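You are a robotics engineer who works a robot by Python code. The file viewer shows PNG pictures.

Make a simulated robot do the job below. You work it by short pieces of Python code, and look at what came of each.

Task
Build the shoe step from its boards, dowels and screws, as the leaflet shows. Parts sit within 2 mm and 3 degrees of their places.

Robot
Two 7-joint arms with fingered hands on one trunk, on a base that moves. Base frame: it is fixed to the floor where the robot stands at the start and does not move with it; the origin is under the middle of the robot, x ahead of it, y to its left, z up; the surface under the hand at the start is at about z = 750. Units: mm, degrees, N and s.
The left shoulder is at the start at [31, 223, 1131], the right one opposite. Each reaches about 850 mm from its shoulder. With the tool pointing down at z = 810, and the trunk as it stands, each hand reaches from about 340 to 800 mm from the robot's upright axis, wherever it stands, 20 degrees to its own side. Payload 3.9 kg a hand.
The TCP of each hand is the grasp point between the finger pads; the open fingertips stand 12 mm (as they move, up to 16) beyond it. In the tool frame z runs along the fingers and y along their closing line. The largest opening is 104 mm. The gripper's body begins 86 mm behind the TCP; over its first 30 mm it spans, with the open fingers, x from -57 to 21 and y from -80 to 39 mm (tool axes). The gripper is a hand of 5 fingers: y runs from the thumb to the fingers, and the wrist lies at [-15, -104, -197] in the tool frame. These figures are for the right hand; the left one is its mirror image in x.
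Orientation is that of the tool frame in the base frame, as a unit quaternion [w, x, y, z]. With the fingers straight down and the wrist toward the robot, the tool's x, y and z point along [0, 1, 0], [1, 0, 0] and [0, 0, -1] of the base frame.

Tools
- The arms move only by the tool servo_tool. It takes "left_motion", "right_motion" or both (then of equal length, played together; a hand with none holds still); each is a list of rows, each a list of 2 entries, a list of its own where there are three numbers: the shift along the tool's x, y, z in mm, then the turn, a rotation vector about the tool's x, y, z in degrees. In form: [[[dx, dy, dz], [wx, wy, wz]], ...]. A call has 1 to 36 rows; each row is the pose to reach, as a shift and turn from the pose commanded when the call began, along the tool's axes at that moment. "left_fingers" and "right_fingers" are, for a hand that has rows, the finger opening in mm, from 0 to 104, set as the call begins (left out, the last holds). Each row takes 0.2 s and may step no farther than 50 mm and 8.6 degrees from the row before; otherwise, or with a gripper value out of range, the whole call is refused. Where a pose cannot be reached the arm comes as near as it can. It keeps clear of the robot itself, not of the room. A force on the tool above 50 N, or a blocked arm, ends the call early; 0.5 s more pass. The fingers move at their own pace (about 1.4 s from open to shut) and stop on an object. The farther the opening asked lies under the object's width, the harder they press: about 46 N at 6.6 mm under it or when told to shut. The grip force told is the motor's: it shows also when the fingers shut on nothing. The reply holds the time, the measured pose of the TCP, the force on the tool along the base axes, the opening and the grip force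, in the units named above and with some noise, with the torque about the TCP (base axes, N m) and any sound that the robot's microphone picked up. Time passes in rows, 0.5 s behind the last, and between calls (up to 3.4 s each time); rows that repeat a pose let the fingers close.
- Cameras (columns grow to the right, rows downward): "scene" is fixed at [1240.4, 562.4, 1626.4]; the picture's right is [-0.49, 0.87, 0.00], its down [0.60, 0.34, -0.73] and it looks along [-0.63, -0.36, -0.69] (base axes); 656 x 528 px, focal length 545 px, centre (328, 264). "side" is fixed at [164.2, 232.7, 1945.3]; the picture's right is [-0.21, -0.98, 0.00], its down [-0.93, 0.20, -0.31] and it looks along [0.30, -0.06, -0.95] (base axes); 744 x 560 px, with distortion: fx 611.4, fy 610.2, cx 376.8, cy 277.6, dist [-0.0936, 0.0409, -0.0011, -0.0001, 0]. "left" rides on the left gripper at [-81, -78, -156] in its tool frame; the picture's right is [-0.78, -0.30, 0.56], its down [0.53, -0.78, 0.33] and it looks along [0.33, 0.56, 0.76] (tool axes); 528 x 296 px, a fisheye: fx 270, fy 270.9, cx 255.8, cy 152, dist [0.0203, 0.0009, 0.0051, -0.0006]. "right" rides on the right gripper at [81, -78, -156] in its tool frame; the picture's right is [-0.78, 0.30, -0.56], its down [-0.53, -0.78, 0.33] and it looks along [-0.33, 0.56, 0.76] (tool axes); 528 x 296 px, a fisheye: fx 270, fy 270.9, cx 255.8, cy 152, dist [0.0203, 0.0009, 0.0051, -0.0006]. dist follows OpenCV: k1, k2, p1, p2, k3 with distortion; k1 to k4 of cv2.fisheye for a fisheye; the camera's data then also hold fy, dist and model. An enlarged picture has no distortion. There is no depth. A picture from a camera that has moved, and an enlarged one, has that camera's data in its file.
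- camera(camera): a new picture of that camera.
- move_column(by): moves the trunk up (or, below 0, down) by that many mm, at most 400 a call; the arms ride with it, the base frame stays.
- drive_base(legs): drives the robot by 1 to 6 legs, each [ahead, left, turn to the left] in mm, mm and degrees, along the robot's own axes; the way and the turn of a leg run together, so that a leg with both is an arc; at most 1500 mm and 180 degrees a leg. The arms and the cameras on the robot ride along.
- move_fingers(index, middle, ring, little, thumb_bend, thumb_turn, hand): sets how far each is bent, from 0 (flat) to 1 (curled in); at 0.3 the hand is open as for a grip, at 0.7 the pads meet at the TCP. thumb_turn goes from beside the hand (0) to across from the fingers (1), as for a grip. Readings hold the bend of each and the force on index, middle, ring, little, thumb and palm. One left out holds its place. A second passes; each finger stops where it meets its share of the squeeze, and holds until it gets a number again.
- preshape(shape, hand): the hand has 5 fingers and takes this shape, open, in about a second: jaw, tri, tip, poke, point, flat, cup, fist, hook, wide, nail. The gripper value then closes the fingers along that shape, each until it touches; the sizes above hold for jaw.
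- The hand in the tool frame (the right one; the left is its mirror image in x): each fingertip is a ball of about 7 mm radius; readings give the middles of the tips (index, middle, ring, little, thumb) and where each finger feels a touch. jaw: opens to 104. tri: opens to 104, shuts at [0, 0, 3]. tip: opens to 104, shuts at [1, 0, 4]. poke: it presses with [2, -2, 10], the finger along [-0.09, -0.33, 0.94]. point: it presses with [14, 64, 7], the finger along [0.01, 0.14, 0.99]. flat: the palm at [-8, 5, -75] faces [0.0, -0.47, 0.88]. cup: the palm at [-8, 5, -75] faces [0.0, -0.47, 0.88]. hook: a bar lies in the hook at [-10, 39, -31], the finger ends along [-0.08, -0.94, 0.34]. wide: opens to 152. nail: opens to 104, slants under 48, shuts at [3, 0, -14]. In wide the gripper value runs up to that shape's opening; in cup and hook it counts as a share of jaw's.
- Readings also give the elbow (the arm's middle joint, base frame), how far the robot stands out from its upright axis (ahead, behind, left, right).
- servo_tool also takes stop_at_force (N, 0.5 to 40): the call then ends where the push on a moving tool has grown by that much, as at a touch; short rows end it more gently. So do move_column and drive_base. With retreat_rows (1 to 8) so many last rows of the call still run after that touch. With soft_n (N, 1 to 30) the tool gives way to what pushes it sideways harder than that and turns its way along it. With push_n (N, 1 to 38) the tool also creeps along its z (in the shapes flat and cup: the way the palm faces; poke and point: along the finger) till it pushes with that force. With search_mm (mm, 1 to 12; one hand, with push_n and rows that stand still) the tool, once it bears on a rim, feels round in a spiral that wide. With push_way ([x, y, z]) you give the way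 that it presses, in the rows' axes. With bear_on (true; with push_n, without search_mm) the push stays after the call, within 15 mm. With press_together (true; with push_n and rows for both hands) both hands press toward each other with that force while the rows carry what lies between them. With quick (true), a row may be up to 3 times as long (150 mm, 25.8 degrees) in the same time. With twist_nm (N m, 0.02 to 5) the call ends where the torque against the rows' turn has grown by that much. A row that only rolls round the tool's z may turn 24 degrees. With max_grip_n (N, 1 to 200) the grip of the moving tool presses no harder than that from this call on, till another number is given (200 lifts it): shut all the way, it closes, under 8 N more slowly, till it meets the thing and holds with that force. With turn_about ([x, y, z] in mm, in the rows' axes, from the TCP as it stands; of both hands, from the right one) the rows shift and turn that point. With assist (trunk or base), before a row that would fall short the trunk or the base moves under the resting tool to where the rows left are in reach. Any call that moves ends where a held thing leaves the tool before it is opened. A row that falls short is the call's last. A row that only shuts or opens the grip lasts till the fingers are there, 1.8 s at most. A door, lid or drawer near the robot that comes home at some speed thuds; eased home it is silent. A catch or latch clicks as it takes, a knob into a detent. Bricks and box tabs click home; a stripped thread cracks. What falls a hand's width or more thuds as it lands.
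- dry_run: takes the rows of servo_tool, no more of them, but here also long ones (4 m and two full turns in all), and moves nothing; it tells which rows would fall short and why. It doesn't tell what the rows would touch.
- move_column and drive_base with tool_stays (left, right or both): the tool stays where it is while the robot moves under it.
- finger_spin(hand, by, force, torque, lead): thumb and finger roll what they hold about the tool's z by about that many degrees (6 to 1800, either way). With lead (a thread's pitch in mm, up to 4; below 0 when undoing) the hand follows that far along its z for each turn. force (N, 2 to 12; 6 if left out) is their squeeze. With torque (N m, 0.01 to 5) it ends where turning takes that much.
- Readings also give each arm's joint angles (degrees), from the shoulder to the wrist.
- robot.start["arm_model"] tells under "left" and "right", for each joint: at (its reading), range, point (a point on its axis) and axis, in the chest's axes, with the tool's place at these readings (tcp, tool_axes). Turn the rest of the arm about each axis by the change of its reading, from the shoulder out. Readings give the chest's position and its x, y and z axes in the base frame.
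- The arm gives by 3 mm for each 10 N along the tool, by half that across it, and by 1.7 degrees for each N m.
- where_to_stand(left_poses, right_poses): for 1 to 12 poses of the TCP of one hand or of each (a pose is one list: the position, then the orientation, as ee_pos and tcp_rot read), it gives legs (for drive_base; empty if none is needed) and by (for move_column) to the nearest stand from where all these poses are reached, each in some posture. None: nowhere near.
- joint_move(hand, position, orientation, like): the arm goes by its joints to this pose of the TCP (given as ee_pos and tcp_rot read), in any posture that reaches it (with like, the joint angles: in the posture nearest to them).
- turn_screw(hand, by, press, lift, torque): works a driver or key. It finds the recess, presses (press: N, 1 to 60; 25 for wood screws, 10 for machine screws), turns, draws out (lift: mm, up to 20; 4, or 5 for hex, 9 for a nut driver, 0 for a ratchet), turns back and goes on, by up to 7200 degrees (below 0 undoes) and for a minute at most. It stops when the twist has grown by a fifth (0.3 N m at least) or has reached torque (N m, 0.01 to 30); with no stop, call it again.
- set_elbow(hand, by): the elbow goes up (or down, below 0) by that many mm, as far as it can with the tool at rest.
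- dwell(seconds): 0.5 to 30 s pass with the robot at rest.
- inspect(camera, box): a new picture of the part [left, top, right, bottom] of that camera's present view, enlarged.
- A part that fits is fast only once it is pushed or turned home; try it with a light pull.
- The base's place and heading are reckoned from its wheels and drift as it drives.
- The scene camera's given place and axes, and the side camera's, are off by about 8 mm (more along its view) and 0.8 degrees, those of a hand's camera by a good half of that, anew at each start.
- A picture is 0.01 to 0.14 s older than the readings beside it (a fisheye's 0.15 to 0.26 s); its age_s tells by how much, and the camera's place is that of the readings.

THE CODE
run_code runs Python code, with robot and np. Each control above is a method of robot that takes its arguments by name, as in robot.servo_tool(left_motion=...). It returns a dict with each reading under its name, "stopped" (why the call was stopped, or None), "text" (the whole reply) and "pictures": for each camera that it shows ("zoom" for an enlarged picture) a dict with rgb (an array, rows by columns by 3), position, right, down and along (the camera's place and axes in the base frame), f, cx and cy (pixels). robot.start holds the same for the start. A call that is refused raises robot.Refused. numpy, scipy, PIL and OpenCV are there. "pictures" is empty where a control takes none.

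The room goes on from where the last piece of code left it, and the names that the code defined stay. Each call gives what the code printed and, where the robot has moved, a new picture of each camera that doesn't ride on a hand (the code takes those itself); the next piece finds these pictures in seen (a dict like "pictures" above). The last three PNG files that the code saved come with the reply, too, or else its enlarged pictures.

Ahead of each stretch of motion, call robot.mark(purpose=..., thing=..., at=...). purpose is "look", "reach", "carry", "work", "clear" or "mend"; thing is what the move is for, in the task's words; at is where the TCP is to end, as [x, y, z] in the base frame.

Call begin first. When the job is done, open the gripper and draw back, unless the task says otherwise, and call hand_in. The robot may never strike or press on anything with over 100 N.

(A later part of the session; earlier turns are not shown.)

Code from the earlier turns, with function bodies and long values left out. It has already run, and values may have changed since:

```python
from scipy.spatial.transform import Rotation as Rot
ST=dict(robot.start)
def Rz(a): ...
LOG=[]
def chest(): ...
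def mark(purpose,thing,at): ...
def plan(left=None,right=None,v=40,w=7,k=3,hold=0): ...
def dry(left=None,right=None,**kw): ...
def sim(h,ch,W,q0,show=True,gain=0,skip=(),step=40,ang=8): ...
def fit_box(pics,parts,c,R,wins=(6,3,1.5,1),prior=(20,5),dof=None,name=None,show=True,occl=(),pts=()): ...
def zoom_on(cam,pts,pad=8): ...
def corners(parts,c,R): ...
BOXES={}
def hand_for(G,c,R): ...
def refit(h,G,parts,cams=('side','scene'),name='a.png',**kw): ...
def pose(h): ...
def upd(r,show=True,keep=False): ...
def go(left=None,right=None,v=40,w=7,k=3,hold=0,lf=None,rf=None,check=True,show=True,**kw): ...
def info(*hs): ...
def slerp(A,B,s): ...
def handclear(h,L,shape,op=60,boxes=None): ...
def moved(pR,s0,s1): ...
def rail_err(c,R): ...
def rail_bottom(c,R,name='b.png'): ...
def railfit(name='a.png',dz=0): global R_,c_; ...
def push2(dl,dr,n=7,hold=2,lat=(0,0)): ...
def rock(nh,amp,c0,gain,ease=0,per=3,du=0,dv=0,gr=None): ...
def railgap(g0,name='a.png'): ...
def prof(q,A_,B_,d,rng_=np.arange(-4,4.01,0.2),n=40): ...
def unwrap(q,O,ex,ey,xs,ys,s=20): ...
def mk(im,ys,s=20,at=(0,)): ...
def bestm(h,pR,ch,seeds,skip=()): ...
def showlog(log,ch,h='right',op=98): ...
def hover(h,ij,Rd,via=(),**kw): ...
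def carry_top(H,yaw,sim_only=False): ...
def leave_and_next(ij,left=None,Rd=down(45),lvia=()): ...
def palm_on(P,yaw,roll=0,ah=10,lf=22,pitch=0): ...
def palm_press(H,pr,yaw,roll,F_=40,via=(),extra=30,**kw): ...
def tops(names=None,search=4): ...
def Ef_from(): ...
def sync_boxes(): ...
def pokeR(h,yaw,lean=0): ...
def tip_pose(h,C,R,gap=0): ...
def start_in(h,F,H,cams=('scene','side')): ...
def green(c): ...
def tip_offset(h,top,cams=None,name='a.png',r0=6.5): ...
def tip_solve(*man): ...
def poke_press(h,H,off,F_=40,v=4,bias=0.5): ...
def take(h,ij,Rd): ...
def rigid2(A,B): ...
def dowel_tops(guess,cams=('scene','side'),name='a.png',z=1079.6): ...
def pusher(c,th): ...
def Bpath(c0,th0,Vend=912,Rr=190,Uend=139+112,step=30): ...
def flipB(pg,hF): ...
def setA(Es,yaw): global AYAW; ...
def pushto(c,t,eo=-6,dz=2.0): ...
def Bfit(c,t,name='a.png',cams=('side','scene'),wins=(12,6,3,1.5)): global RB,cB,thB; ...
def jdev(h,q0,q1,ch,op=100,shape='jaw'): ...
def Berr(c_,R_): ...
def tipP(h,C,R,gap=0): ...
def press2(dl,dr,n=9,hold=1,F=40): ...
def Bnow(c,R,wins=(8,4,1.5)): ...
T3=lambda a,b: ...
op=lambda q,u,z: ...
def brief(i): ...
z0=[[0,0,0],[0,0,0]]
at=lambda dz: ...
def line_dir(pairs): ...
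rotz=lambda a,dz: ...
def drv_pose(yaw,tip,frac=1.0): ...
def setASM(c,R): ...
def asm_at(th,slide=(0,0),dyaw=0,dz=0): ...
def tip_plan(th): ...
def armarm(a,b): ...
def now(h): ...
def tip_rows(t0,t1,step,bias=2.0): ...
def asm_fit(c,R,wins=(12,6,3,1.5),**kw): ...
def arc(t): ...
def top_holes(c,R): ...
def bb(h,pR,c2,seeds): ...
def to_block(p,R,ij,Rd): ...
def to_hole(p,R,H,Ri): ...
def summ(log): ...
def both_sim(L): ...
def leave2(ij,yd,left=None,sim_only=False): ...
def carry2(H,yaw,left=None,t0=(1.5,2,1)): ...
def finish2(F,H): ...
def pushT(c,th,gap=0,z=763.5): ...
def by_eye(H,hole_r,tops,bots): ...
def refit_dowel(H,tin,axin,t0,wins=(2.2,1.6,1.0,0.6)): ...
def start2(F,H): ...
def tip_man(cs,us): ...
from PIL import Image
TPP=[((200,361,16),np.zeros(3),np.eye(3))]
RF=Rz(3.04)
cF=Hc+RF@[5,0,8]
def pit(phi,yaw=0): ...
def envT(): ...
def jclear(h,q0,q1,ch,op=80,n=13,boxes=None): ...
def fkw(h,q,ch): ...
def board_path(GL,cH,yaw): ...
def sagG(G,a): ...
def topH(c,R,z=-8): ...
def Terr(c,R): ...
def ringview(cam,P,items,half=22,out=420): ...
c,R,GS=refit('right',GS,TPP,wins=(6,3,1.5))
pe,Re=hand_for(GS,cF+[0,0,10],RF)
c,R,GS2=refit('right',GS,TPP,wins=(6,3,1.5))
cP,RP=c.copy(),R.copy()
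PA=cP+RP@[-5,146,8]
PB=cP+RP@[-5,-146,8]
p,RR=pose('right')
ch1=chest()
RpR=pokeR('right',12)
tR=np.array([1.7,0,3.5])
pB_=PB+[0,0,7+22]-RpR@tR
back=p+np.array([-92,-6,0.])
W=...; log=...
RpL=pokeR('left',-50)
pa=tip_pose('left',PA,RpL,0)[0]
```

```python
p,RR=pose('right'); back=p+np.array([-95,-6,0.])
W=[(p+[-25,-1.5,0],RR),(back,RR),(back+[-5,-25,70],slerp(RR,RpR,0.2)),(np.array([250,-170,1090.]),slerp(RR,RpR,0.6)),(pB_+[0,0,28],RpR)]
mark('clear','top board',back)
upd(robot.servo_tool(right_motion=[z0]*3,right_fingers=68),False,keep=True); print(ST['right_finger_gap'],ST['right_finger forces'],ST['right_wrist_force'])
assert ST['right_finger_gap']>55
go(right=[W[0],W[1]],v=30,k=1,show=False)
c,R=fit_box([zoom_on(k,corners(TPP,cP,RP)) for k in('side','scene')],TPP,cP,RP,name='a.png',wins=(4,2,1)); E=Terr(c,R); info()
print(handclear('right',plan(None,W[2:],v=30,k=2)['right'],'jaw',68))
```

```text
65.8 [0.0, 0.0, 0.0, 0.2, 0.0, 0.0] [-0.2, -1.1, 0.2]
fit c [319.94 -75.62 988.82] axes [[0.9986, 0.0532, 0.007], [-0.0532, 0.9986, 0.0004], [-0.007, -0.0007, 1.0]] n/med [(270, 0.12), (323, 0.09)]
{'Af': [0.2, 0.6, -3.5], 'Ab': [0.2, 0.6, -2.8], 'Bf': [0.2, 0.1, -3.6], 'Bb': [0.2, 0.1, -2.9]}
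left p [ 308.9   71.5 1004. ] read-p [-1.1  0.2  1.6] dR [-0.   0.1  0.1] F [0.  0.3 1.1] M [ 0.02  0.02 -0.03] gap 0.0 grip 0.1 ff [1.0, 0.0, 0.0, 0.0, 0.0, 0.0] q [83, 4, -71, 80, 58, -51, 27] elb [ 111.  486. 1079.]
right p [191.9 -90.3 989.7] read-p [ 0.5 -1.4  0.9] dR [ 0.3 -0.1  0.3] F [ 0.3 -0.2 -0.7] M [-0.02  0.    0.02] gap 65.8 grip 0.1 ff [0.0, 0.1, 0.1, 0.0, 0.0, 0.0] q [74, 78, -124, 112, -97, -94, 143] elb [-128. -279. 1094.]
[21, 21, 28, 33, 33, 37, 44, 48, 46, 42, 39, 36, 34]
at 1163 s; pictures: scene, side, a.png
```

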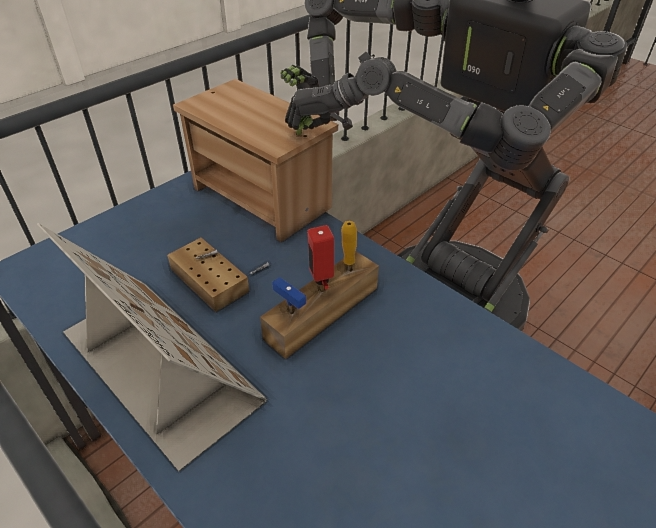

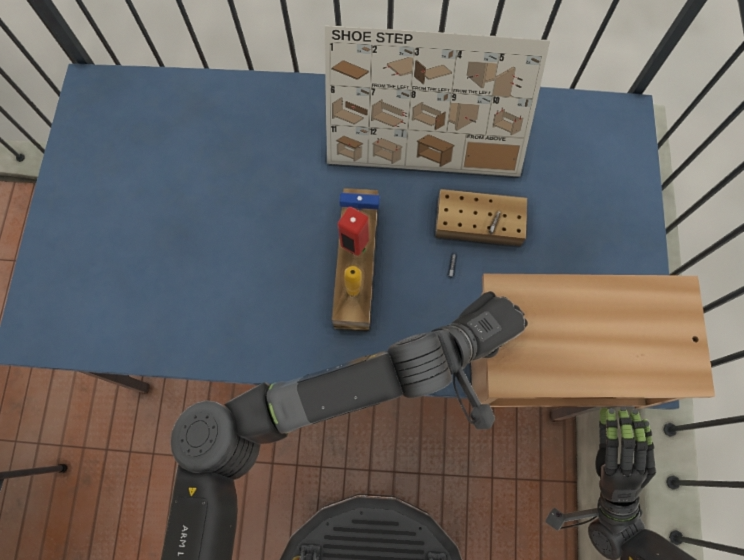

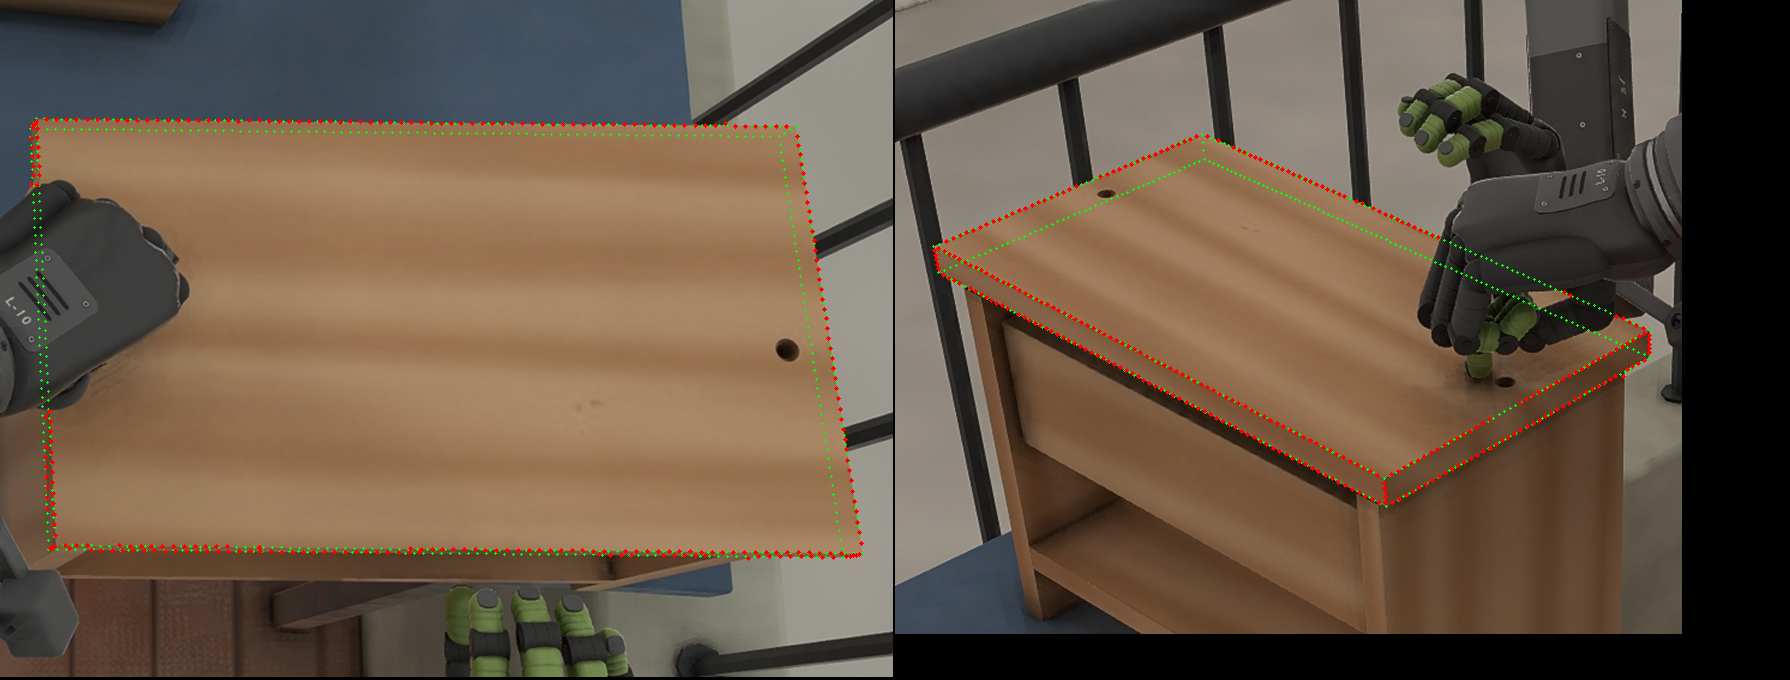

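```python
cP,RP=c.copy(),R.copy(); PB=cP+RP@[-5,-146,8]
mark('reach','top board',PB+[0,0,11])
upd(robot.preshape(shape='poke',hand='right'),False,keep=True); print(ST['right_fingertips'])
pb=tip_pose('right',PB,RpR,0)[0]
W=[(back+[0,-25,60],slerp(RR,RpR,0.2)),(np.array([255,-170,1070.]),slerp(RR,RpR,0.6)),(pb+[-4,3,34],RpR),(pb+[0,0,9],RpR)]
go(right=W,v=28,w=7,k=2); print(ST['right_fingertips'])
```

```text
[[2.9, -6.2, 0.8], [-8.5, -3.0, -45.0], [-24.8, -6.7, -50.0], [-38.8, -7.6, -55.6], [15.8, 3.4, -37.3]]
t=1168.2  
right p [ 328.8 -223.5 1015.3] read-p [ 0.8 -1.4 -1.3] dR [0.7 0.  0.1] F [1.3 0.3 0.1] M [-0.    0.04 -0.03] gap 0.0 grip 0.0 ff [0.0, 0.0, 0.0, 0.0, 0.0, 0.0] q [-27, 116, 11, 81, -19, 23, 133] elb [-112. -256. 1246.]
[[3.7, 1.6, 3.2], [-8.2, -2.9, -47.5], [-26.0, -6.9, -55.0], [-37.8, -7.7, -61.5], [5.9, -2.9, -41.1]]
at 1168 s; pictures: scene, side
```

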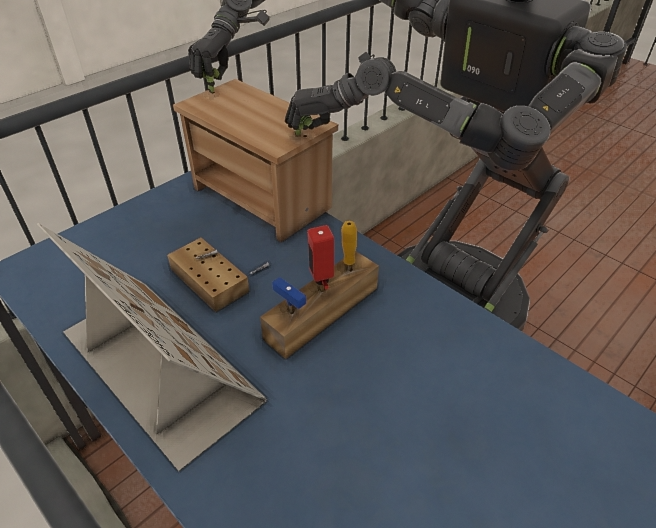

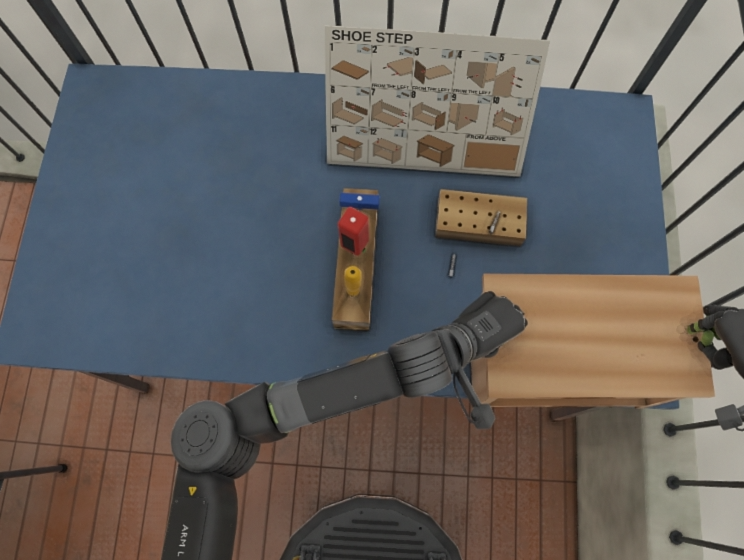

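```python
pb=tip_pose('right',PB+[2,0,0],RpR,0)[0]
go(right=[(pb+[0,0,4],RpR),(pb+[0,0,-9],RpR)],v=3,k=1,stop_at_force=4)
mark('work','top board',pb+[0,0,-7])
r=press2(22,22,n=8,hold=1,F=40)
print(ST['left_fingertips'][0],ST['right_fingertips'][0])
c,R=fit_box([zoom_on(k,corners(TPP,cP,RP)) for k in('side','scene')],TPP,cP-[0,0,3],RP,name='a.png',wins=(6,4,2,1)); E=Terr(c,R)
```

```text
t=1170.2 STOPPED: stopped in row 7 (right hand): the force on the tool changed by as much as was asked; the commanded pose now lies on the row's line, as far along as the tool got {'right_touch': [[-0.6, 1.0, 8.4], None, None, None, None], 'stopped in row 7 (right hand)': "the force on the tool changed by as much as was asked; the commanded pose now lies on the row's line, as far along as the tool got"}
right p [ 323.6 -225.4 1007.3] read-p [ 0.8 -1.4 -1.3] dR [0.7 0.  0.1] F [-0.2  0.4  1. ] M [0.04 0.01 0.  ] gap 0.0 grip 0.1 ff [1.1, 0.1, 0.0, 0.0, 0.0, 0.0] q [-27, 114, 10, 82, -19, 22, 132] elb [-115. -263. 1242.]
t=1172.5  {'right_touch': [[0.5, 4.9, 9.6], None, None, None, None]}
left p [ 306.5   73.6 1000.8] read-p [0. 0. 0.] dR [0. 0. 0.] F [-0.   4.9 24.8] M [-0.13 -0.11  0.03] gap 0.0 grip 0.0 ff [24.9, 0.0, 0.0, 0.0, 0.0, 0.0] q [82, 5, -71, 80, 56, -50, 27] elb [ 109.  490. 1071.]
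right p [ 325.4 -225.9 1001.8] read-p [0. 0. 0.] dR [0. 0. 0.] F [-1.1 -4.3 21. ] M [ 0.02 -0.14  0.01] gap 0.0 grip 0.1 ff [21.6, 0.1, 0.1, 0.1, 0.1, 0.0] q [-29, 113, 12, 83, -19, 21, 131] elb [-115. -263. 1235.]
[-1.2, 2.4, 4.4] [1.4, 1.1, 2.6]
fit c [320.01 -75.76 984.75] axes [[0.9986, 0.0533, -0.0004], [-0.0533, 0.9986, 0.0001], [0.0004, -0.0001, 1.0]] n/med [(240, 0.14), (324, 0.09)]
{'Af': [0.2, 0.5, -7.2], 'Ab': [0.2, 0.5, -7.2], 'Bf': [0.3, -0.0, -7.2], 'Bb': [0.3, -0.0, -7.3]}
at 1172 s; pictures: scene, side, a.png
```

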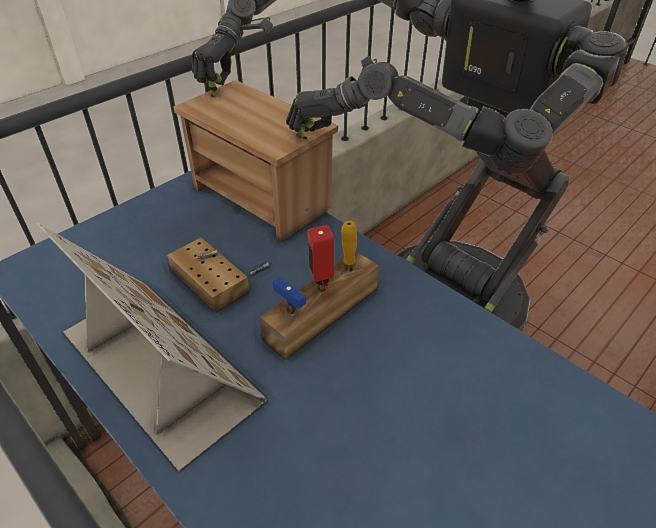

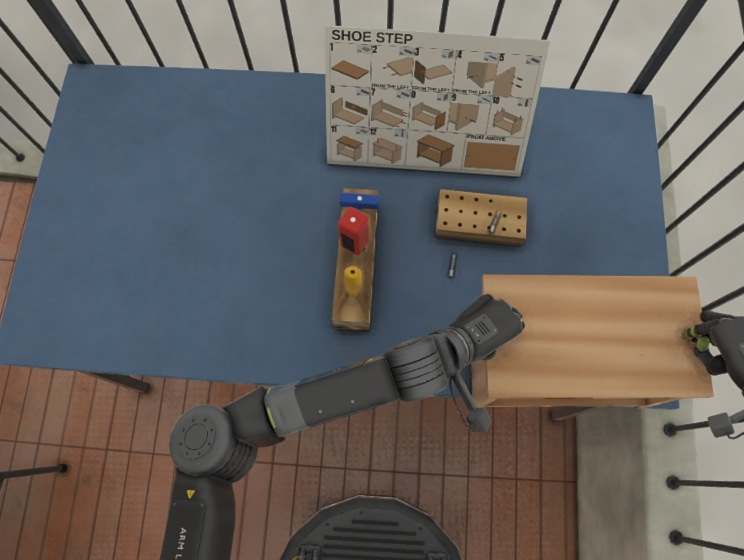

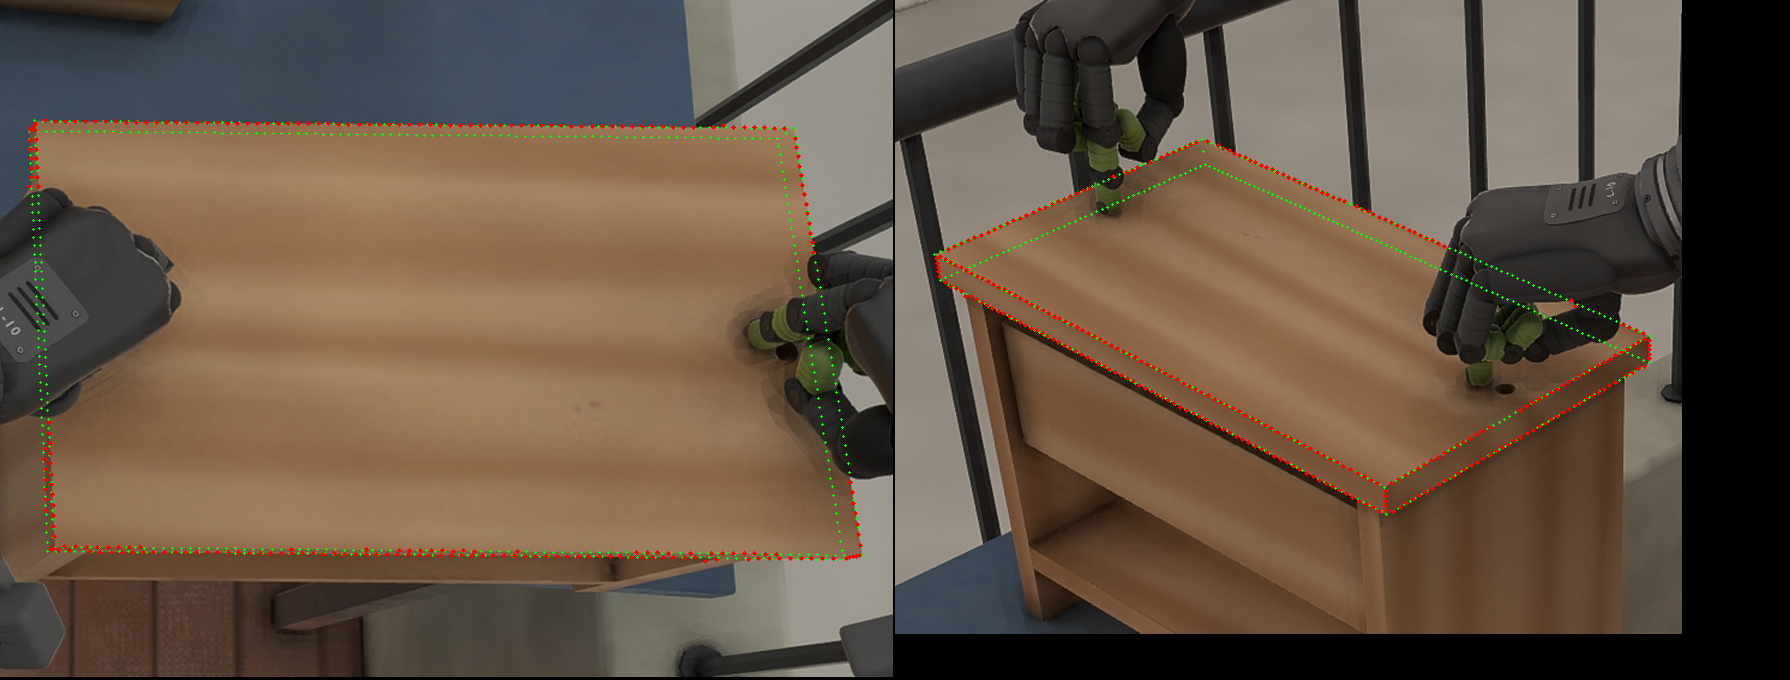

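```python
r=press2(11.5,14,n=5,hold=1,F=22)
c,R=fit_box([zoom_on(k,corners(TPP,c,R)) for k in('side','scene')],TPP,c-[0,0,2],R,name='a.png',wins=(4,2,1)); E=Terr(c,R)
```

```text
t=1174.2  {'right_touch': [[1.3, 4.2, 9.5], None, None, None, None]}
left p [306.   75.1 997.6] read-p [0. 0. 0.] dR [0. 0. 0.] F [ 2.5  4.4 34.6] M [-0.25 -0.19  0.04] gap 0.0 grip 0.1 ff [34.7, 0.0, 0.1, 0.0, 0.0, 0.0] q [81, 5, -71, 80, 55, -49, 27] elb [ 109.  491. 1066.]
right p [ 325.7 -226.   996.8] read-p [0. 0. 0.] dR [0. 0. 0.] F [-2.7 -5.6 35.9] M [ 0.07 -0.2  -0.03] gap 0.0 grip 0.1 ff [35.5, 0.0, 0.0, 0.0, 0.1, 0.1] q [-31, 112, 14, 82, -18, 20, 129] elb [-116. -264. 1231.]
fit c [320.05 -75.81 982.19] axes [[0.9986, 0.0535, 0.0007], [-0.0535, 0.9986, 0.0015], [-0.0006, -0.0016, 1.0]] n/med [(247, 0.12), (322, 0.08)]
{'Af': [0.2, 0.4, -9.6], 'Ab': [0.2, 0.4, -9.5], 'Bf': [0.3, -0.1, -10.1], 'Bb': [0.3, -0.0, -10.0]}
at 1174 s; pictures: scene, side, a.png
```

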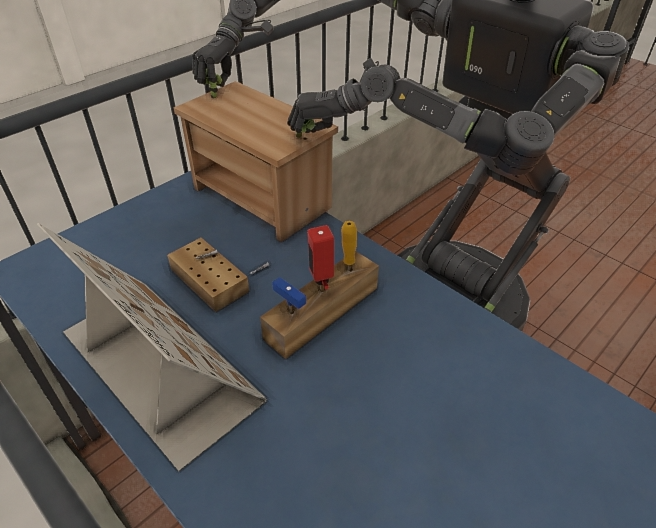

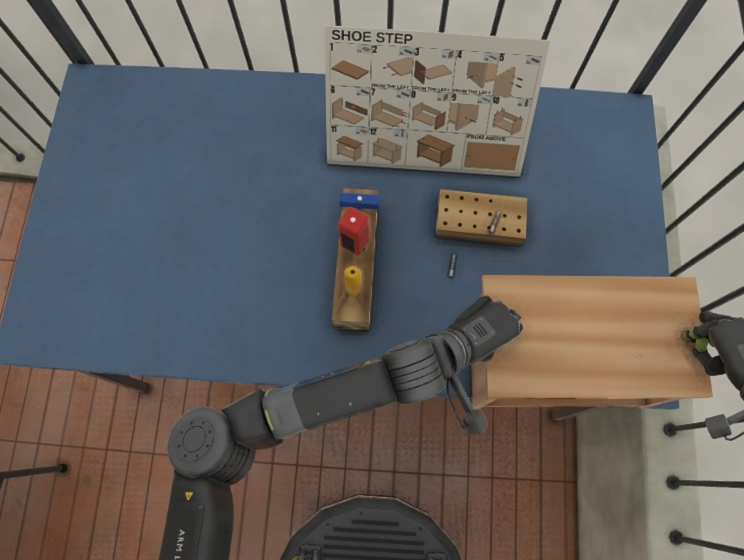

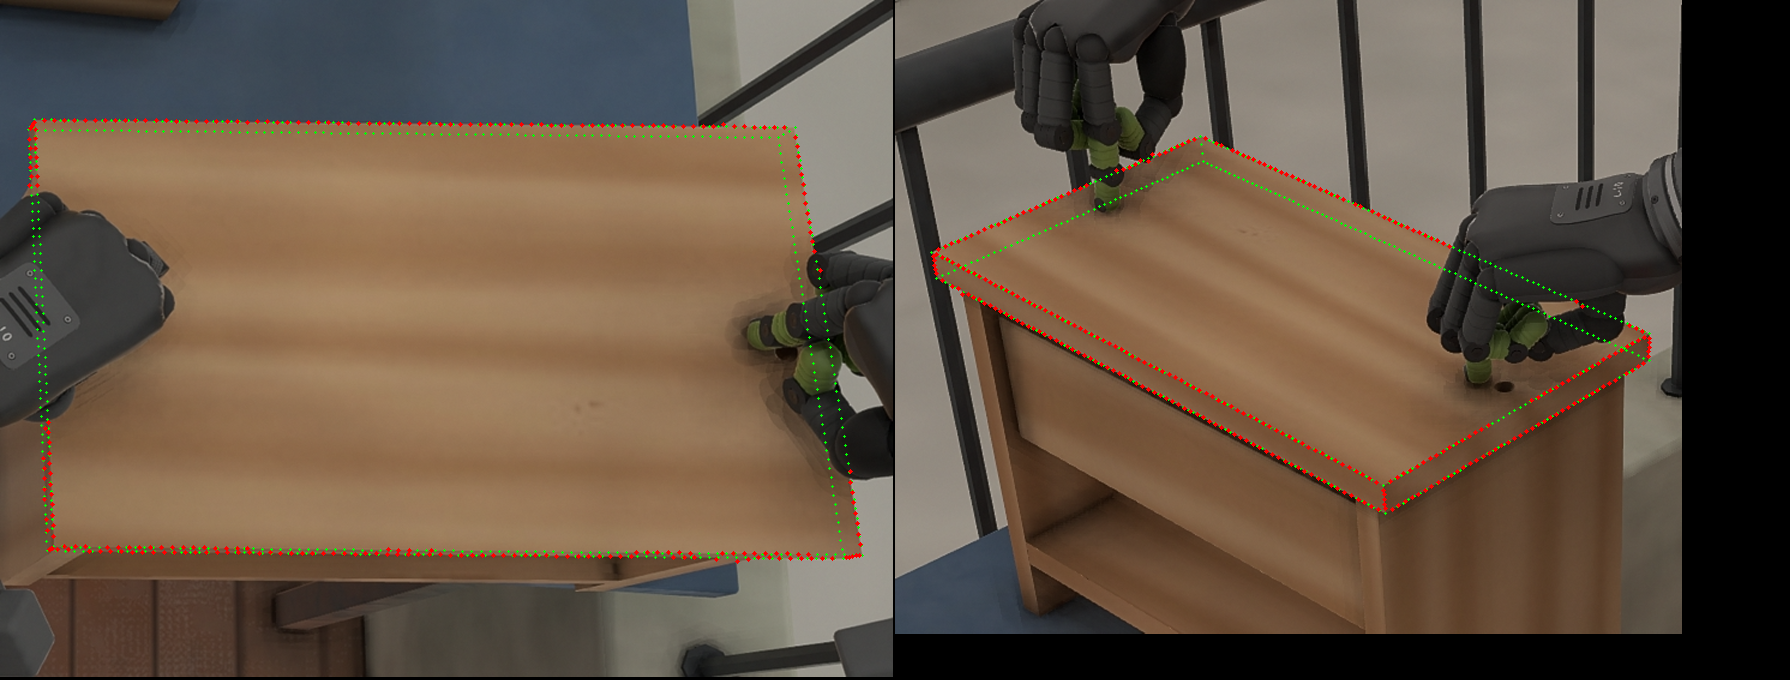

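```python
r=press2(5,1.5,n=3,hold=1,F=12)
c,R=fit_box([zoom_on(k,corners(TPP,c,R)) for k in('side','scene')],TPP,c,R,name='a.png',wins=(3,2,1)); E=Terr(c,R)
```

```text
t=1175.2  {'right_touch': [[1.0, 1.3, 9.6], None, None, None, None]}
left p [306.7  74.7 998.2] read-p [0. 0. 0.] dR [0. 0. 0.] F [ 0.6  3.6 41.9] M [-0.24 -0.2   0.02] gap 0.0 grip 0.1 ff [41.4, 0.1, 0.0, 0.1, 0.1, 0.1] q [81, 5, -71, 81, 54, -48, 27] elb [ 111.  495. 1062.]
right p [ 326.3 -225.7  997.6] read-p [0. 0. 0.] dR [0. 0. 0.] F [-0.4 -4.6 37.7] M [ 0.06 -0.14 -0.01] gap 0.0 grip 0.0 ff [37.8, 0.0, 0.1, 0.1, 0.0, 0.0] q [-31, 112, 14, 82, -18, 20, 129] elb [-115. -266. 1226.]
fit c [320.03 -75.75 982.2 ] axes [[0.9986, 0.0534, 0.0007], [-0.0534, 0.9986, 0.0018], [-0.0006, -0.0018, 1.0]] n/med [(252, 0.13), (317, 0.08)]
{'Af': [0.2, 0.5, -9.6], 'Ab': [0.2, 0.5, -9.5], 'Bf': [0.3, -0.0, -10.1], 'Bb': [0.3, 0.0, -10.0]}
at 1175 s; pictures: scene, side, a.png
```

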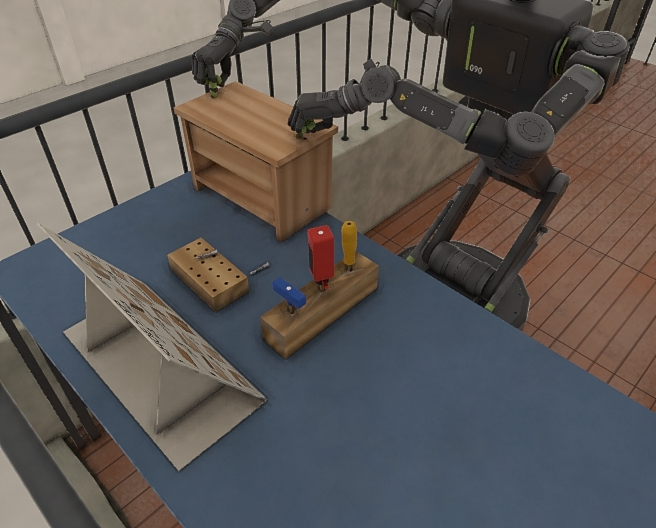

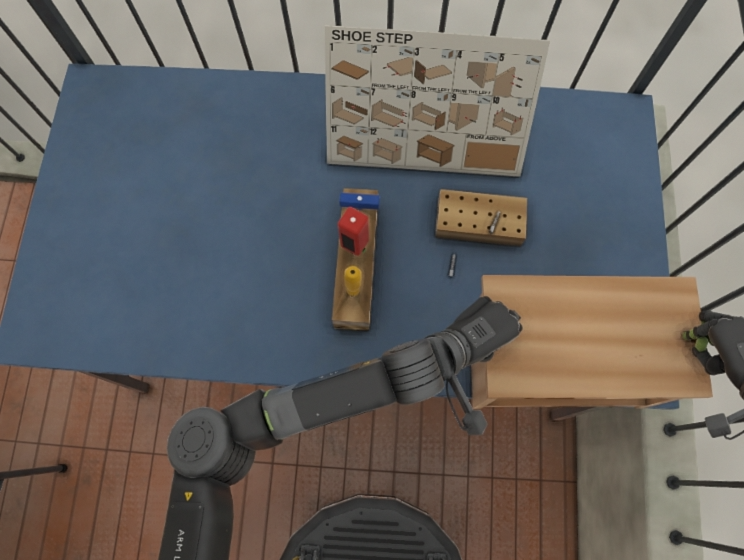

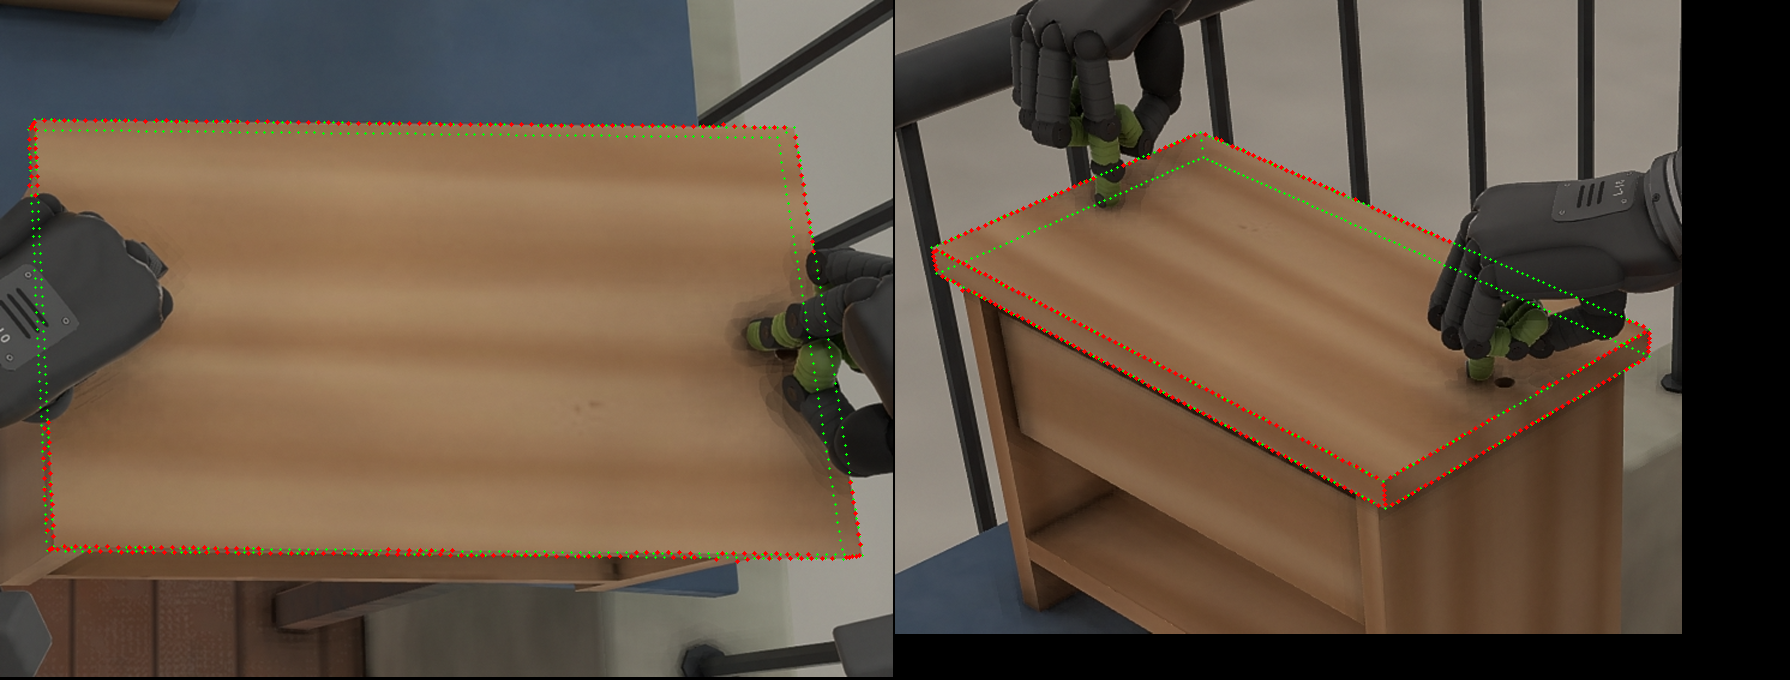

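```python
cTop,RTop=c.copy(),Rz(3.06); cTop[2]=982; BOXES['top']=(TPP[0][0],cTop,RTop)
import types
fs=[(f.__code__.co_filename,n) for n,f in globals().items() if isinstance(f,types.FunctionType) and f.__code__.co_filename.startswith('code')]
fs.sort(key=lambda x:int(x[0][4:]) if x[0][4:].isdigit() else 0); print([(a[4:],n) for a,n in fs][-75:])
print(type(LOG),len(LOG), LOG[-1] if not isinstance(LOG[-1],dict) else list(LOG[-1].keys())[:10])
r=robot.inspect(camera='side',box=[326,100,470,175]); Image.fromarray(r['pictures']['zoom']['rgb']).save('a.png')
```

```text
[('294', 'rail_bottom'), ('299', 'railfit'), ('303', 'push2'), ('306', 'rock'), ('307', 'railgap'), ('309', 'prof'), ('310', 'unwrap'), ('310', 'mk'), ('312', 'bestm'), ('316', 'showlog'), ('320', 'hover'), ('322', 'carry_top'), ('330', 'palm_press'), ('330', 'palm_on'), ('331', 'tops'), ('331', 'Ef_from'), ('332', 'sync_boxes'), ('332', 'pokeR'), ('333', 'tip_pose'), ('337', 'start_in'), ('339', 'green'), ('341', 'tip_solve'), ('342', 'poke_press'), ('343', 'take'), ('359', 'rigid2'), ('361', 'dowel_tops'), ('361', 'pusher'), ('361', 'Bpath'), ('362', 'flipB'), ('364', 'setA'), ('367', 'pushto'), ('367', 'Bfit'), ('377', 'jdev'), ('387', 'Berr'), ('391', 'tipP'), ('394', 'press2'), ('394', 'Bnow'), ('399', 'T3'), ('400', 'op'), ('404', 'brief'), ('415', 'at'), ('420', 'line_dir'), ('427', 'rotz'), ('428', 'drv_pose'), ('430', 'setASM'), ('430', 'asm_at'), ('430', 'tip_plan'), ('435', 'armarm'), ('436', 'now'), ('440', 'tip_rows'), ('441', 'asm_fit'), ('442', 'arc'), ('443', 'top_holes'), ('444', 'bb'), ('448', 'to_block'), ('448', 'to_hole'), ('448', 'summ'), ('456', 'both_sim'), ('456', 'leave2'), ('461', 'carry2'), ('461', 'finish2'), ('466', 'pushT'), ('468', 'by_eye'), ('470', 'start2'), ('470', 'refit_dowel'),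 ('483', 'tip_man'), ('493', 'pit'), ('493', 'envT'), ('500', 'jclear'), ('500', 'fkw'), ('510', 'board_path'), ('519', 'sagG'), ('521', 'topH'), ('521', 'Terr'), ('521', 'ringview')]
<class 'list'> 424 time_s: 1175.2
left_ee_pos: [316.2, -20.8, 998.2]
left_tcp_rot: [0.198, 0.96, 0.196, -0.008]
left_wrist_force: [1.5, 3.3, 41.9]
left_moment: [-0.29, -0.13, 0.02]
left_finger_gap: 0.0
left_grasp_force: 0.1
left_shape: poke
left_bend: [0.69, 0.93, 0.95, 0.96, 1.0, 1.0]
left_finger forces: [41.4, 0.1, 0.0, 0.1, 0.1, 0.1]
left_fingertips: [[-2.5, 3.2, 3.3], [8.7, -3.7, -46.7], [25.1, -6.7, -54.9], [37.2, -9.6, -60.6], [-5.6, -2.9, -42.0]]
left_touch: [[-0.3, 5.6, 10.4], -, -, -, -]
left_joint angles: [80.6, 5.2, -70.9, 80.6, 54.5, -48.2, 27.3]
left_elbow: [249.7, 437.8, 1062.1]
right_ee_pos: [248.8, -314.2, 997.6]
right_tcp_rot: [0.109, 0.722, 0.664, 0.162]
right_wrist_force: [-1.6, -4.3, 37.7]
right_moment: [0.02, -0.15, -0.01]
right_finger_gap: 0.0
right_grasp_force: 0.0
right_shape: poke
right_bend: [0.71, 0.93, 0.95, 0.96, 1.0, 1.0]
right_finger forces: [37.8, 0.0, 0.1, 0.1, 0.0, 0.0]
right_fingertips: [[2.8, -0.3, 2.3], [-8.2, -2.9, -47.5], [-26.0, -6.9, -55.0], [-37.8, -7.7, -61.5], [5.5, -4.5, -40.7]]
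right_touch: [[1.0, 1.3, 9.6], -, -, -, -]
right_joint angles: [-31.4, 112.5, 14.3, 82.0, -17.9, 19.9, 128.9]
right_elbow: [-185.3, -226.1, 1226.1]
left joints allow a turn about the tool's z of: [70.0, -100.0]
right joints allow a turn about the tool's z of: [50.0, -60.0]
trunk travel left (down, up): [-251.0, 140.0]
robot x, y, heading: [-156.0, 311.0, -16.4]
stands out: [599.0, 396.0, 306.0, 609.0]
chest position: [-168.3, 318.0, 1136.3]
chest axes: [[0.9576, -0.2803, -0.0665], [0.2808, 0.9598, -0.0021], [0.0644, -0.0166, 0.9978]]
at 1175 s; pictures: a.png
```

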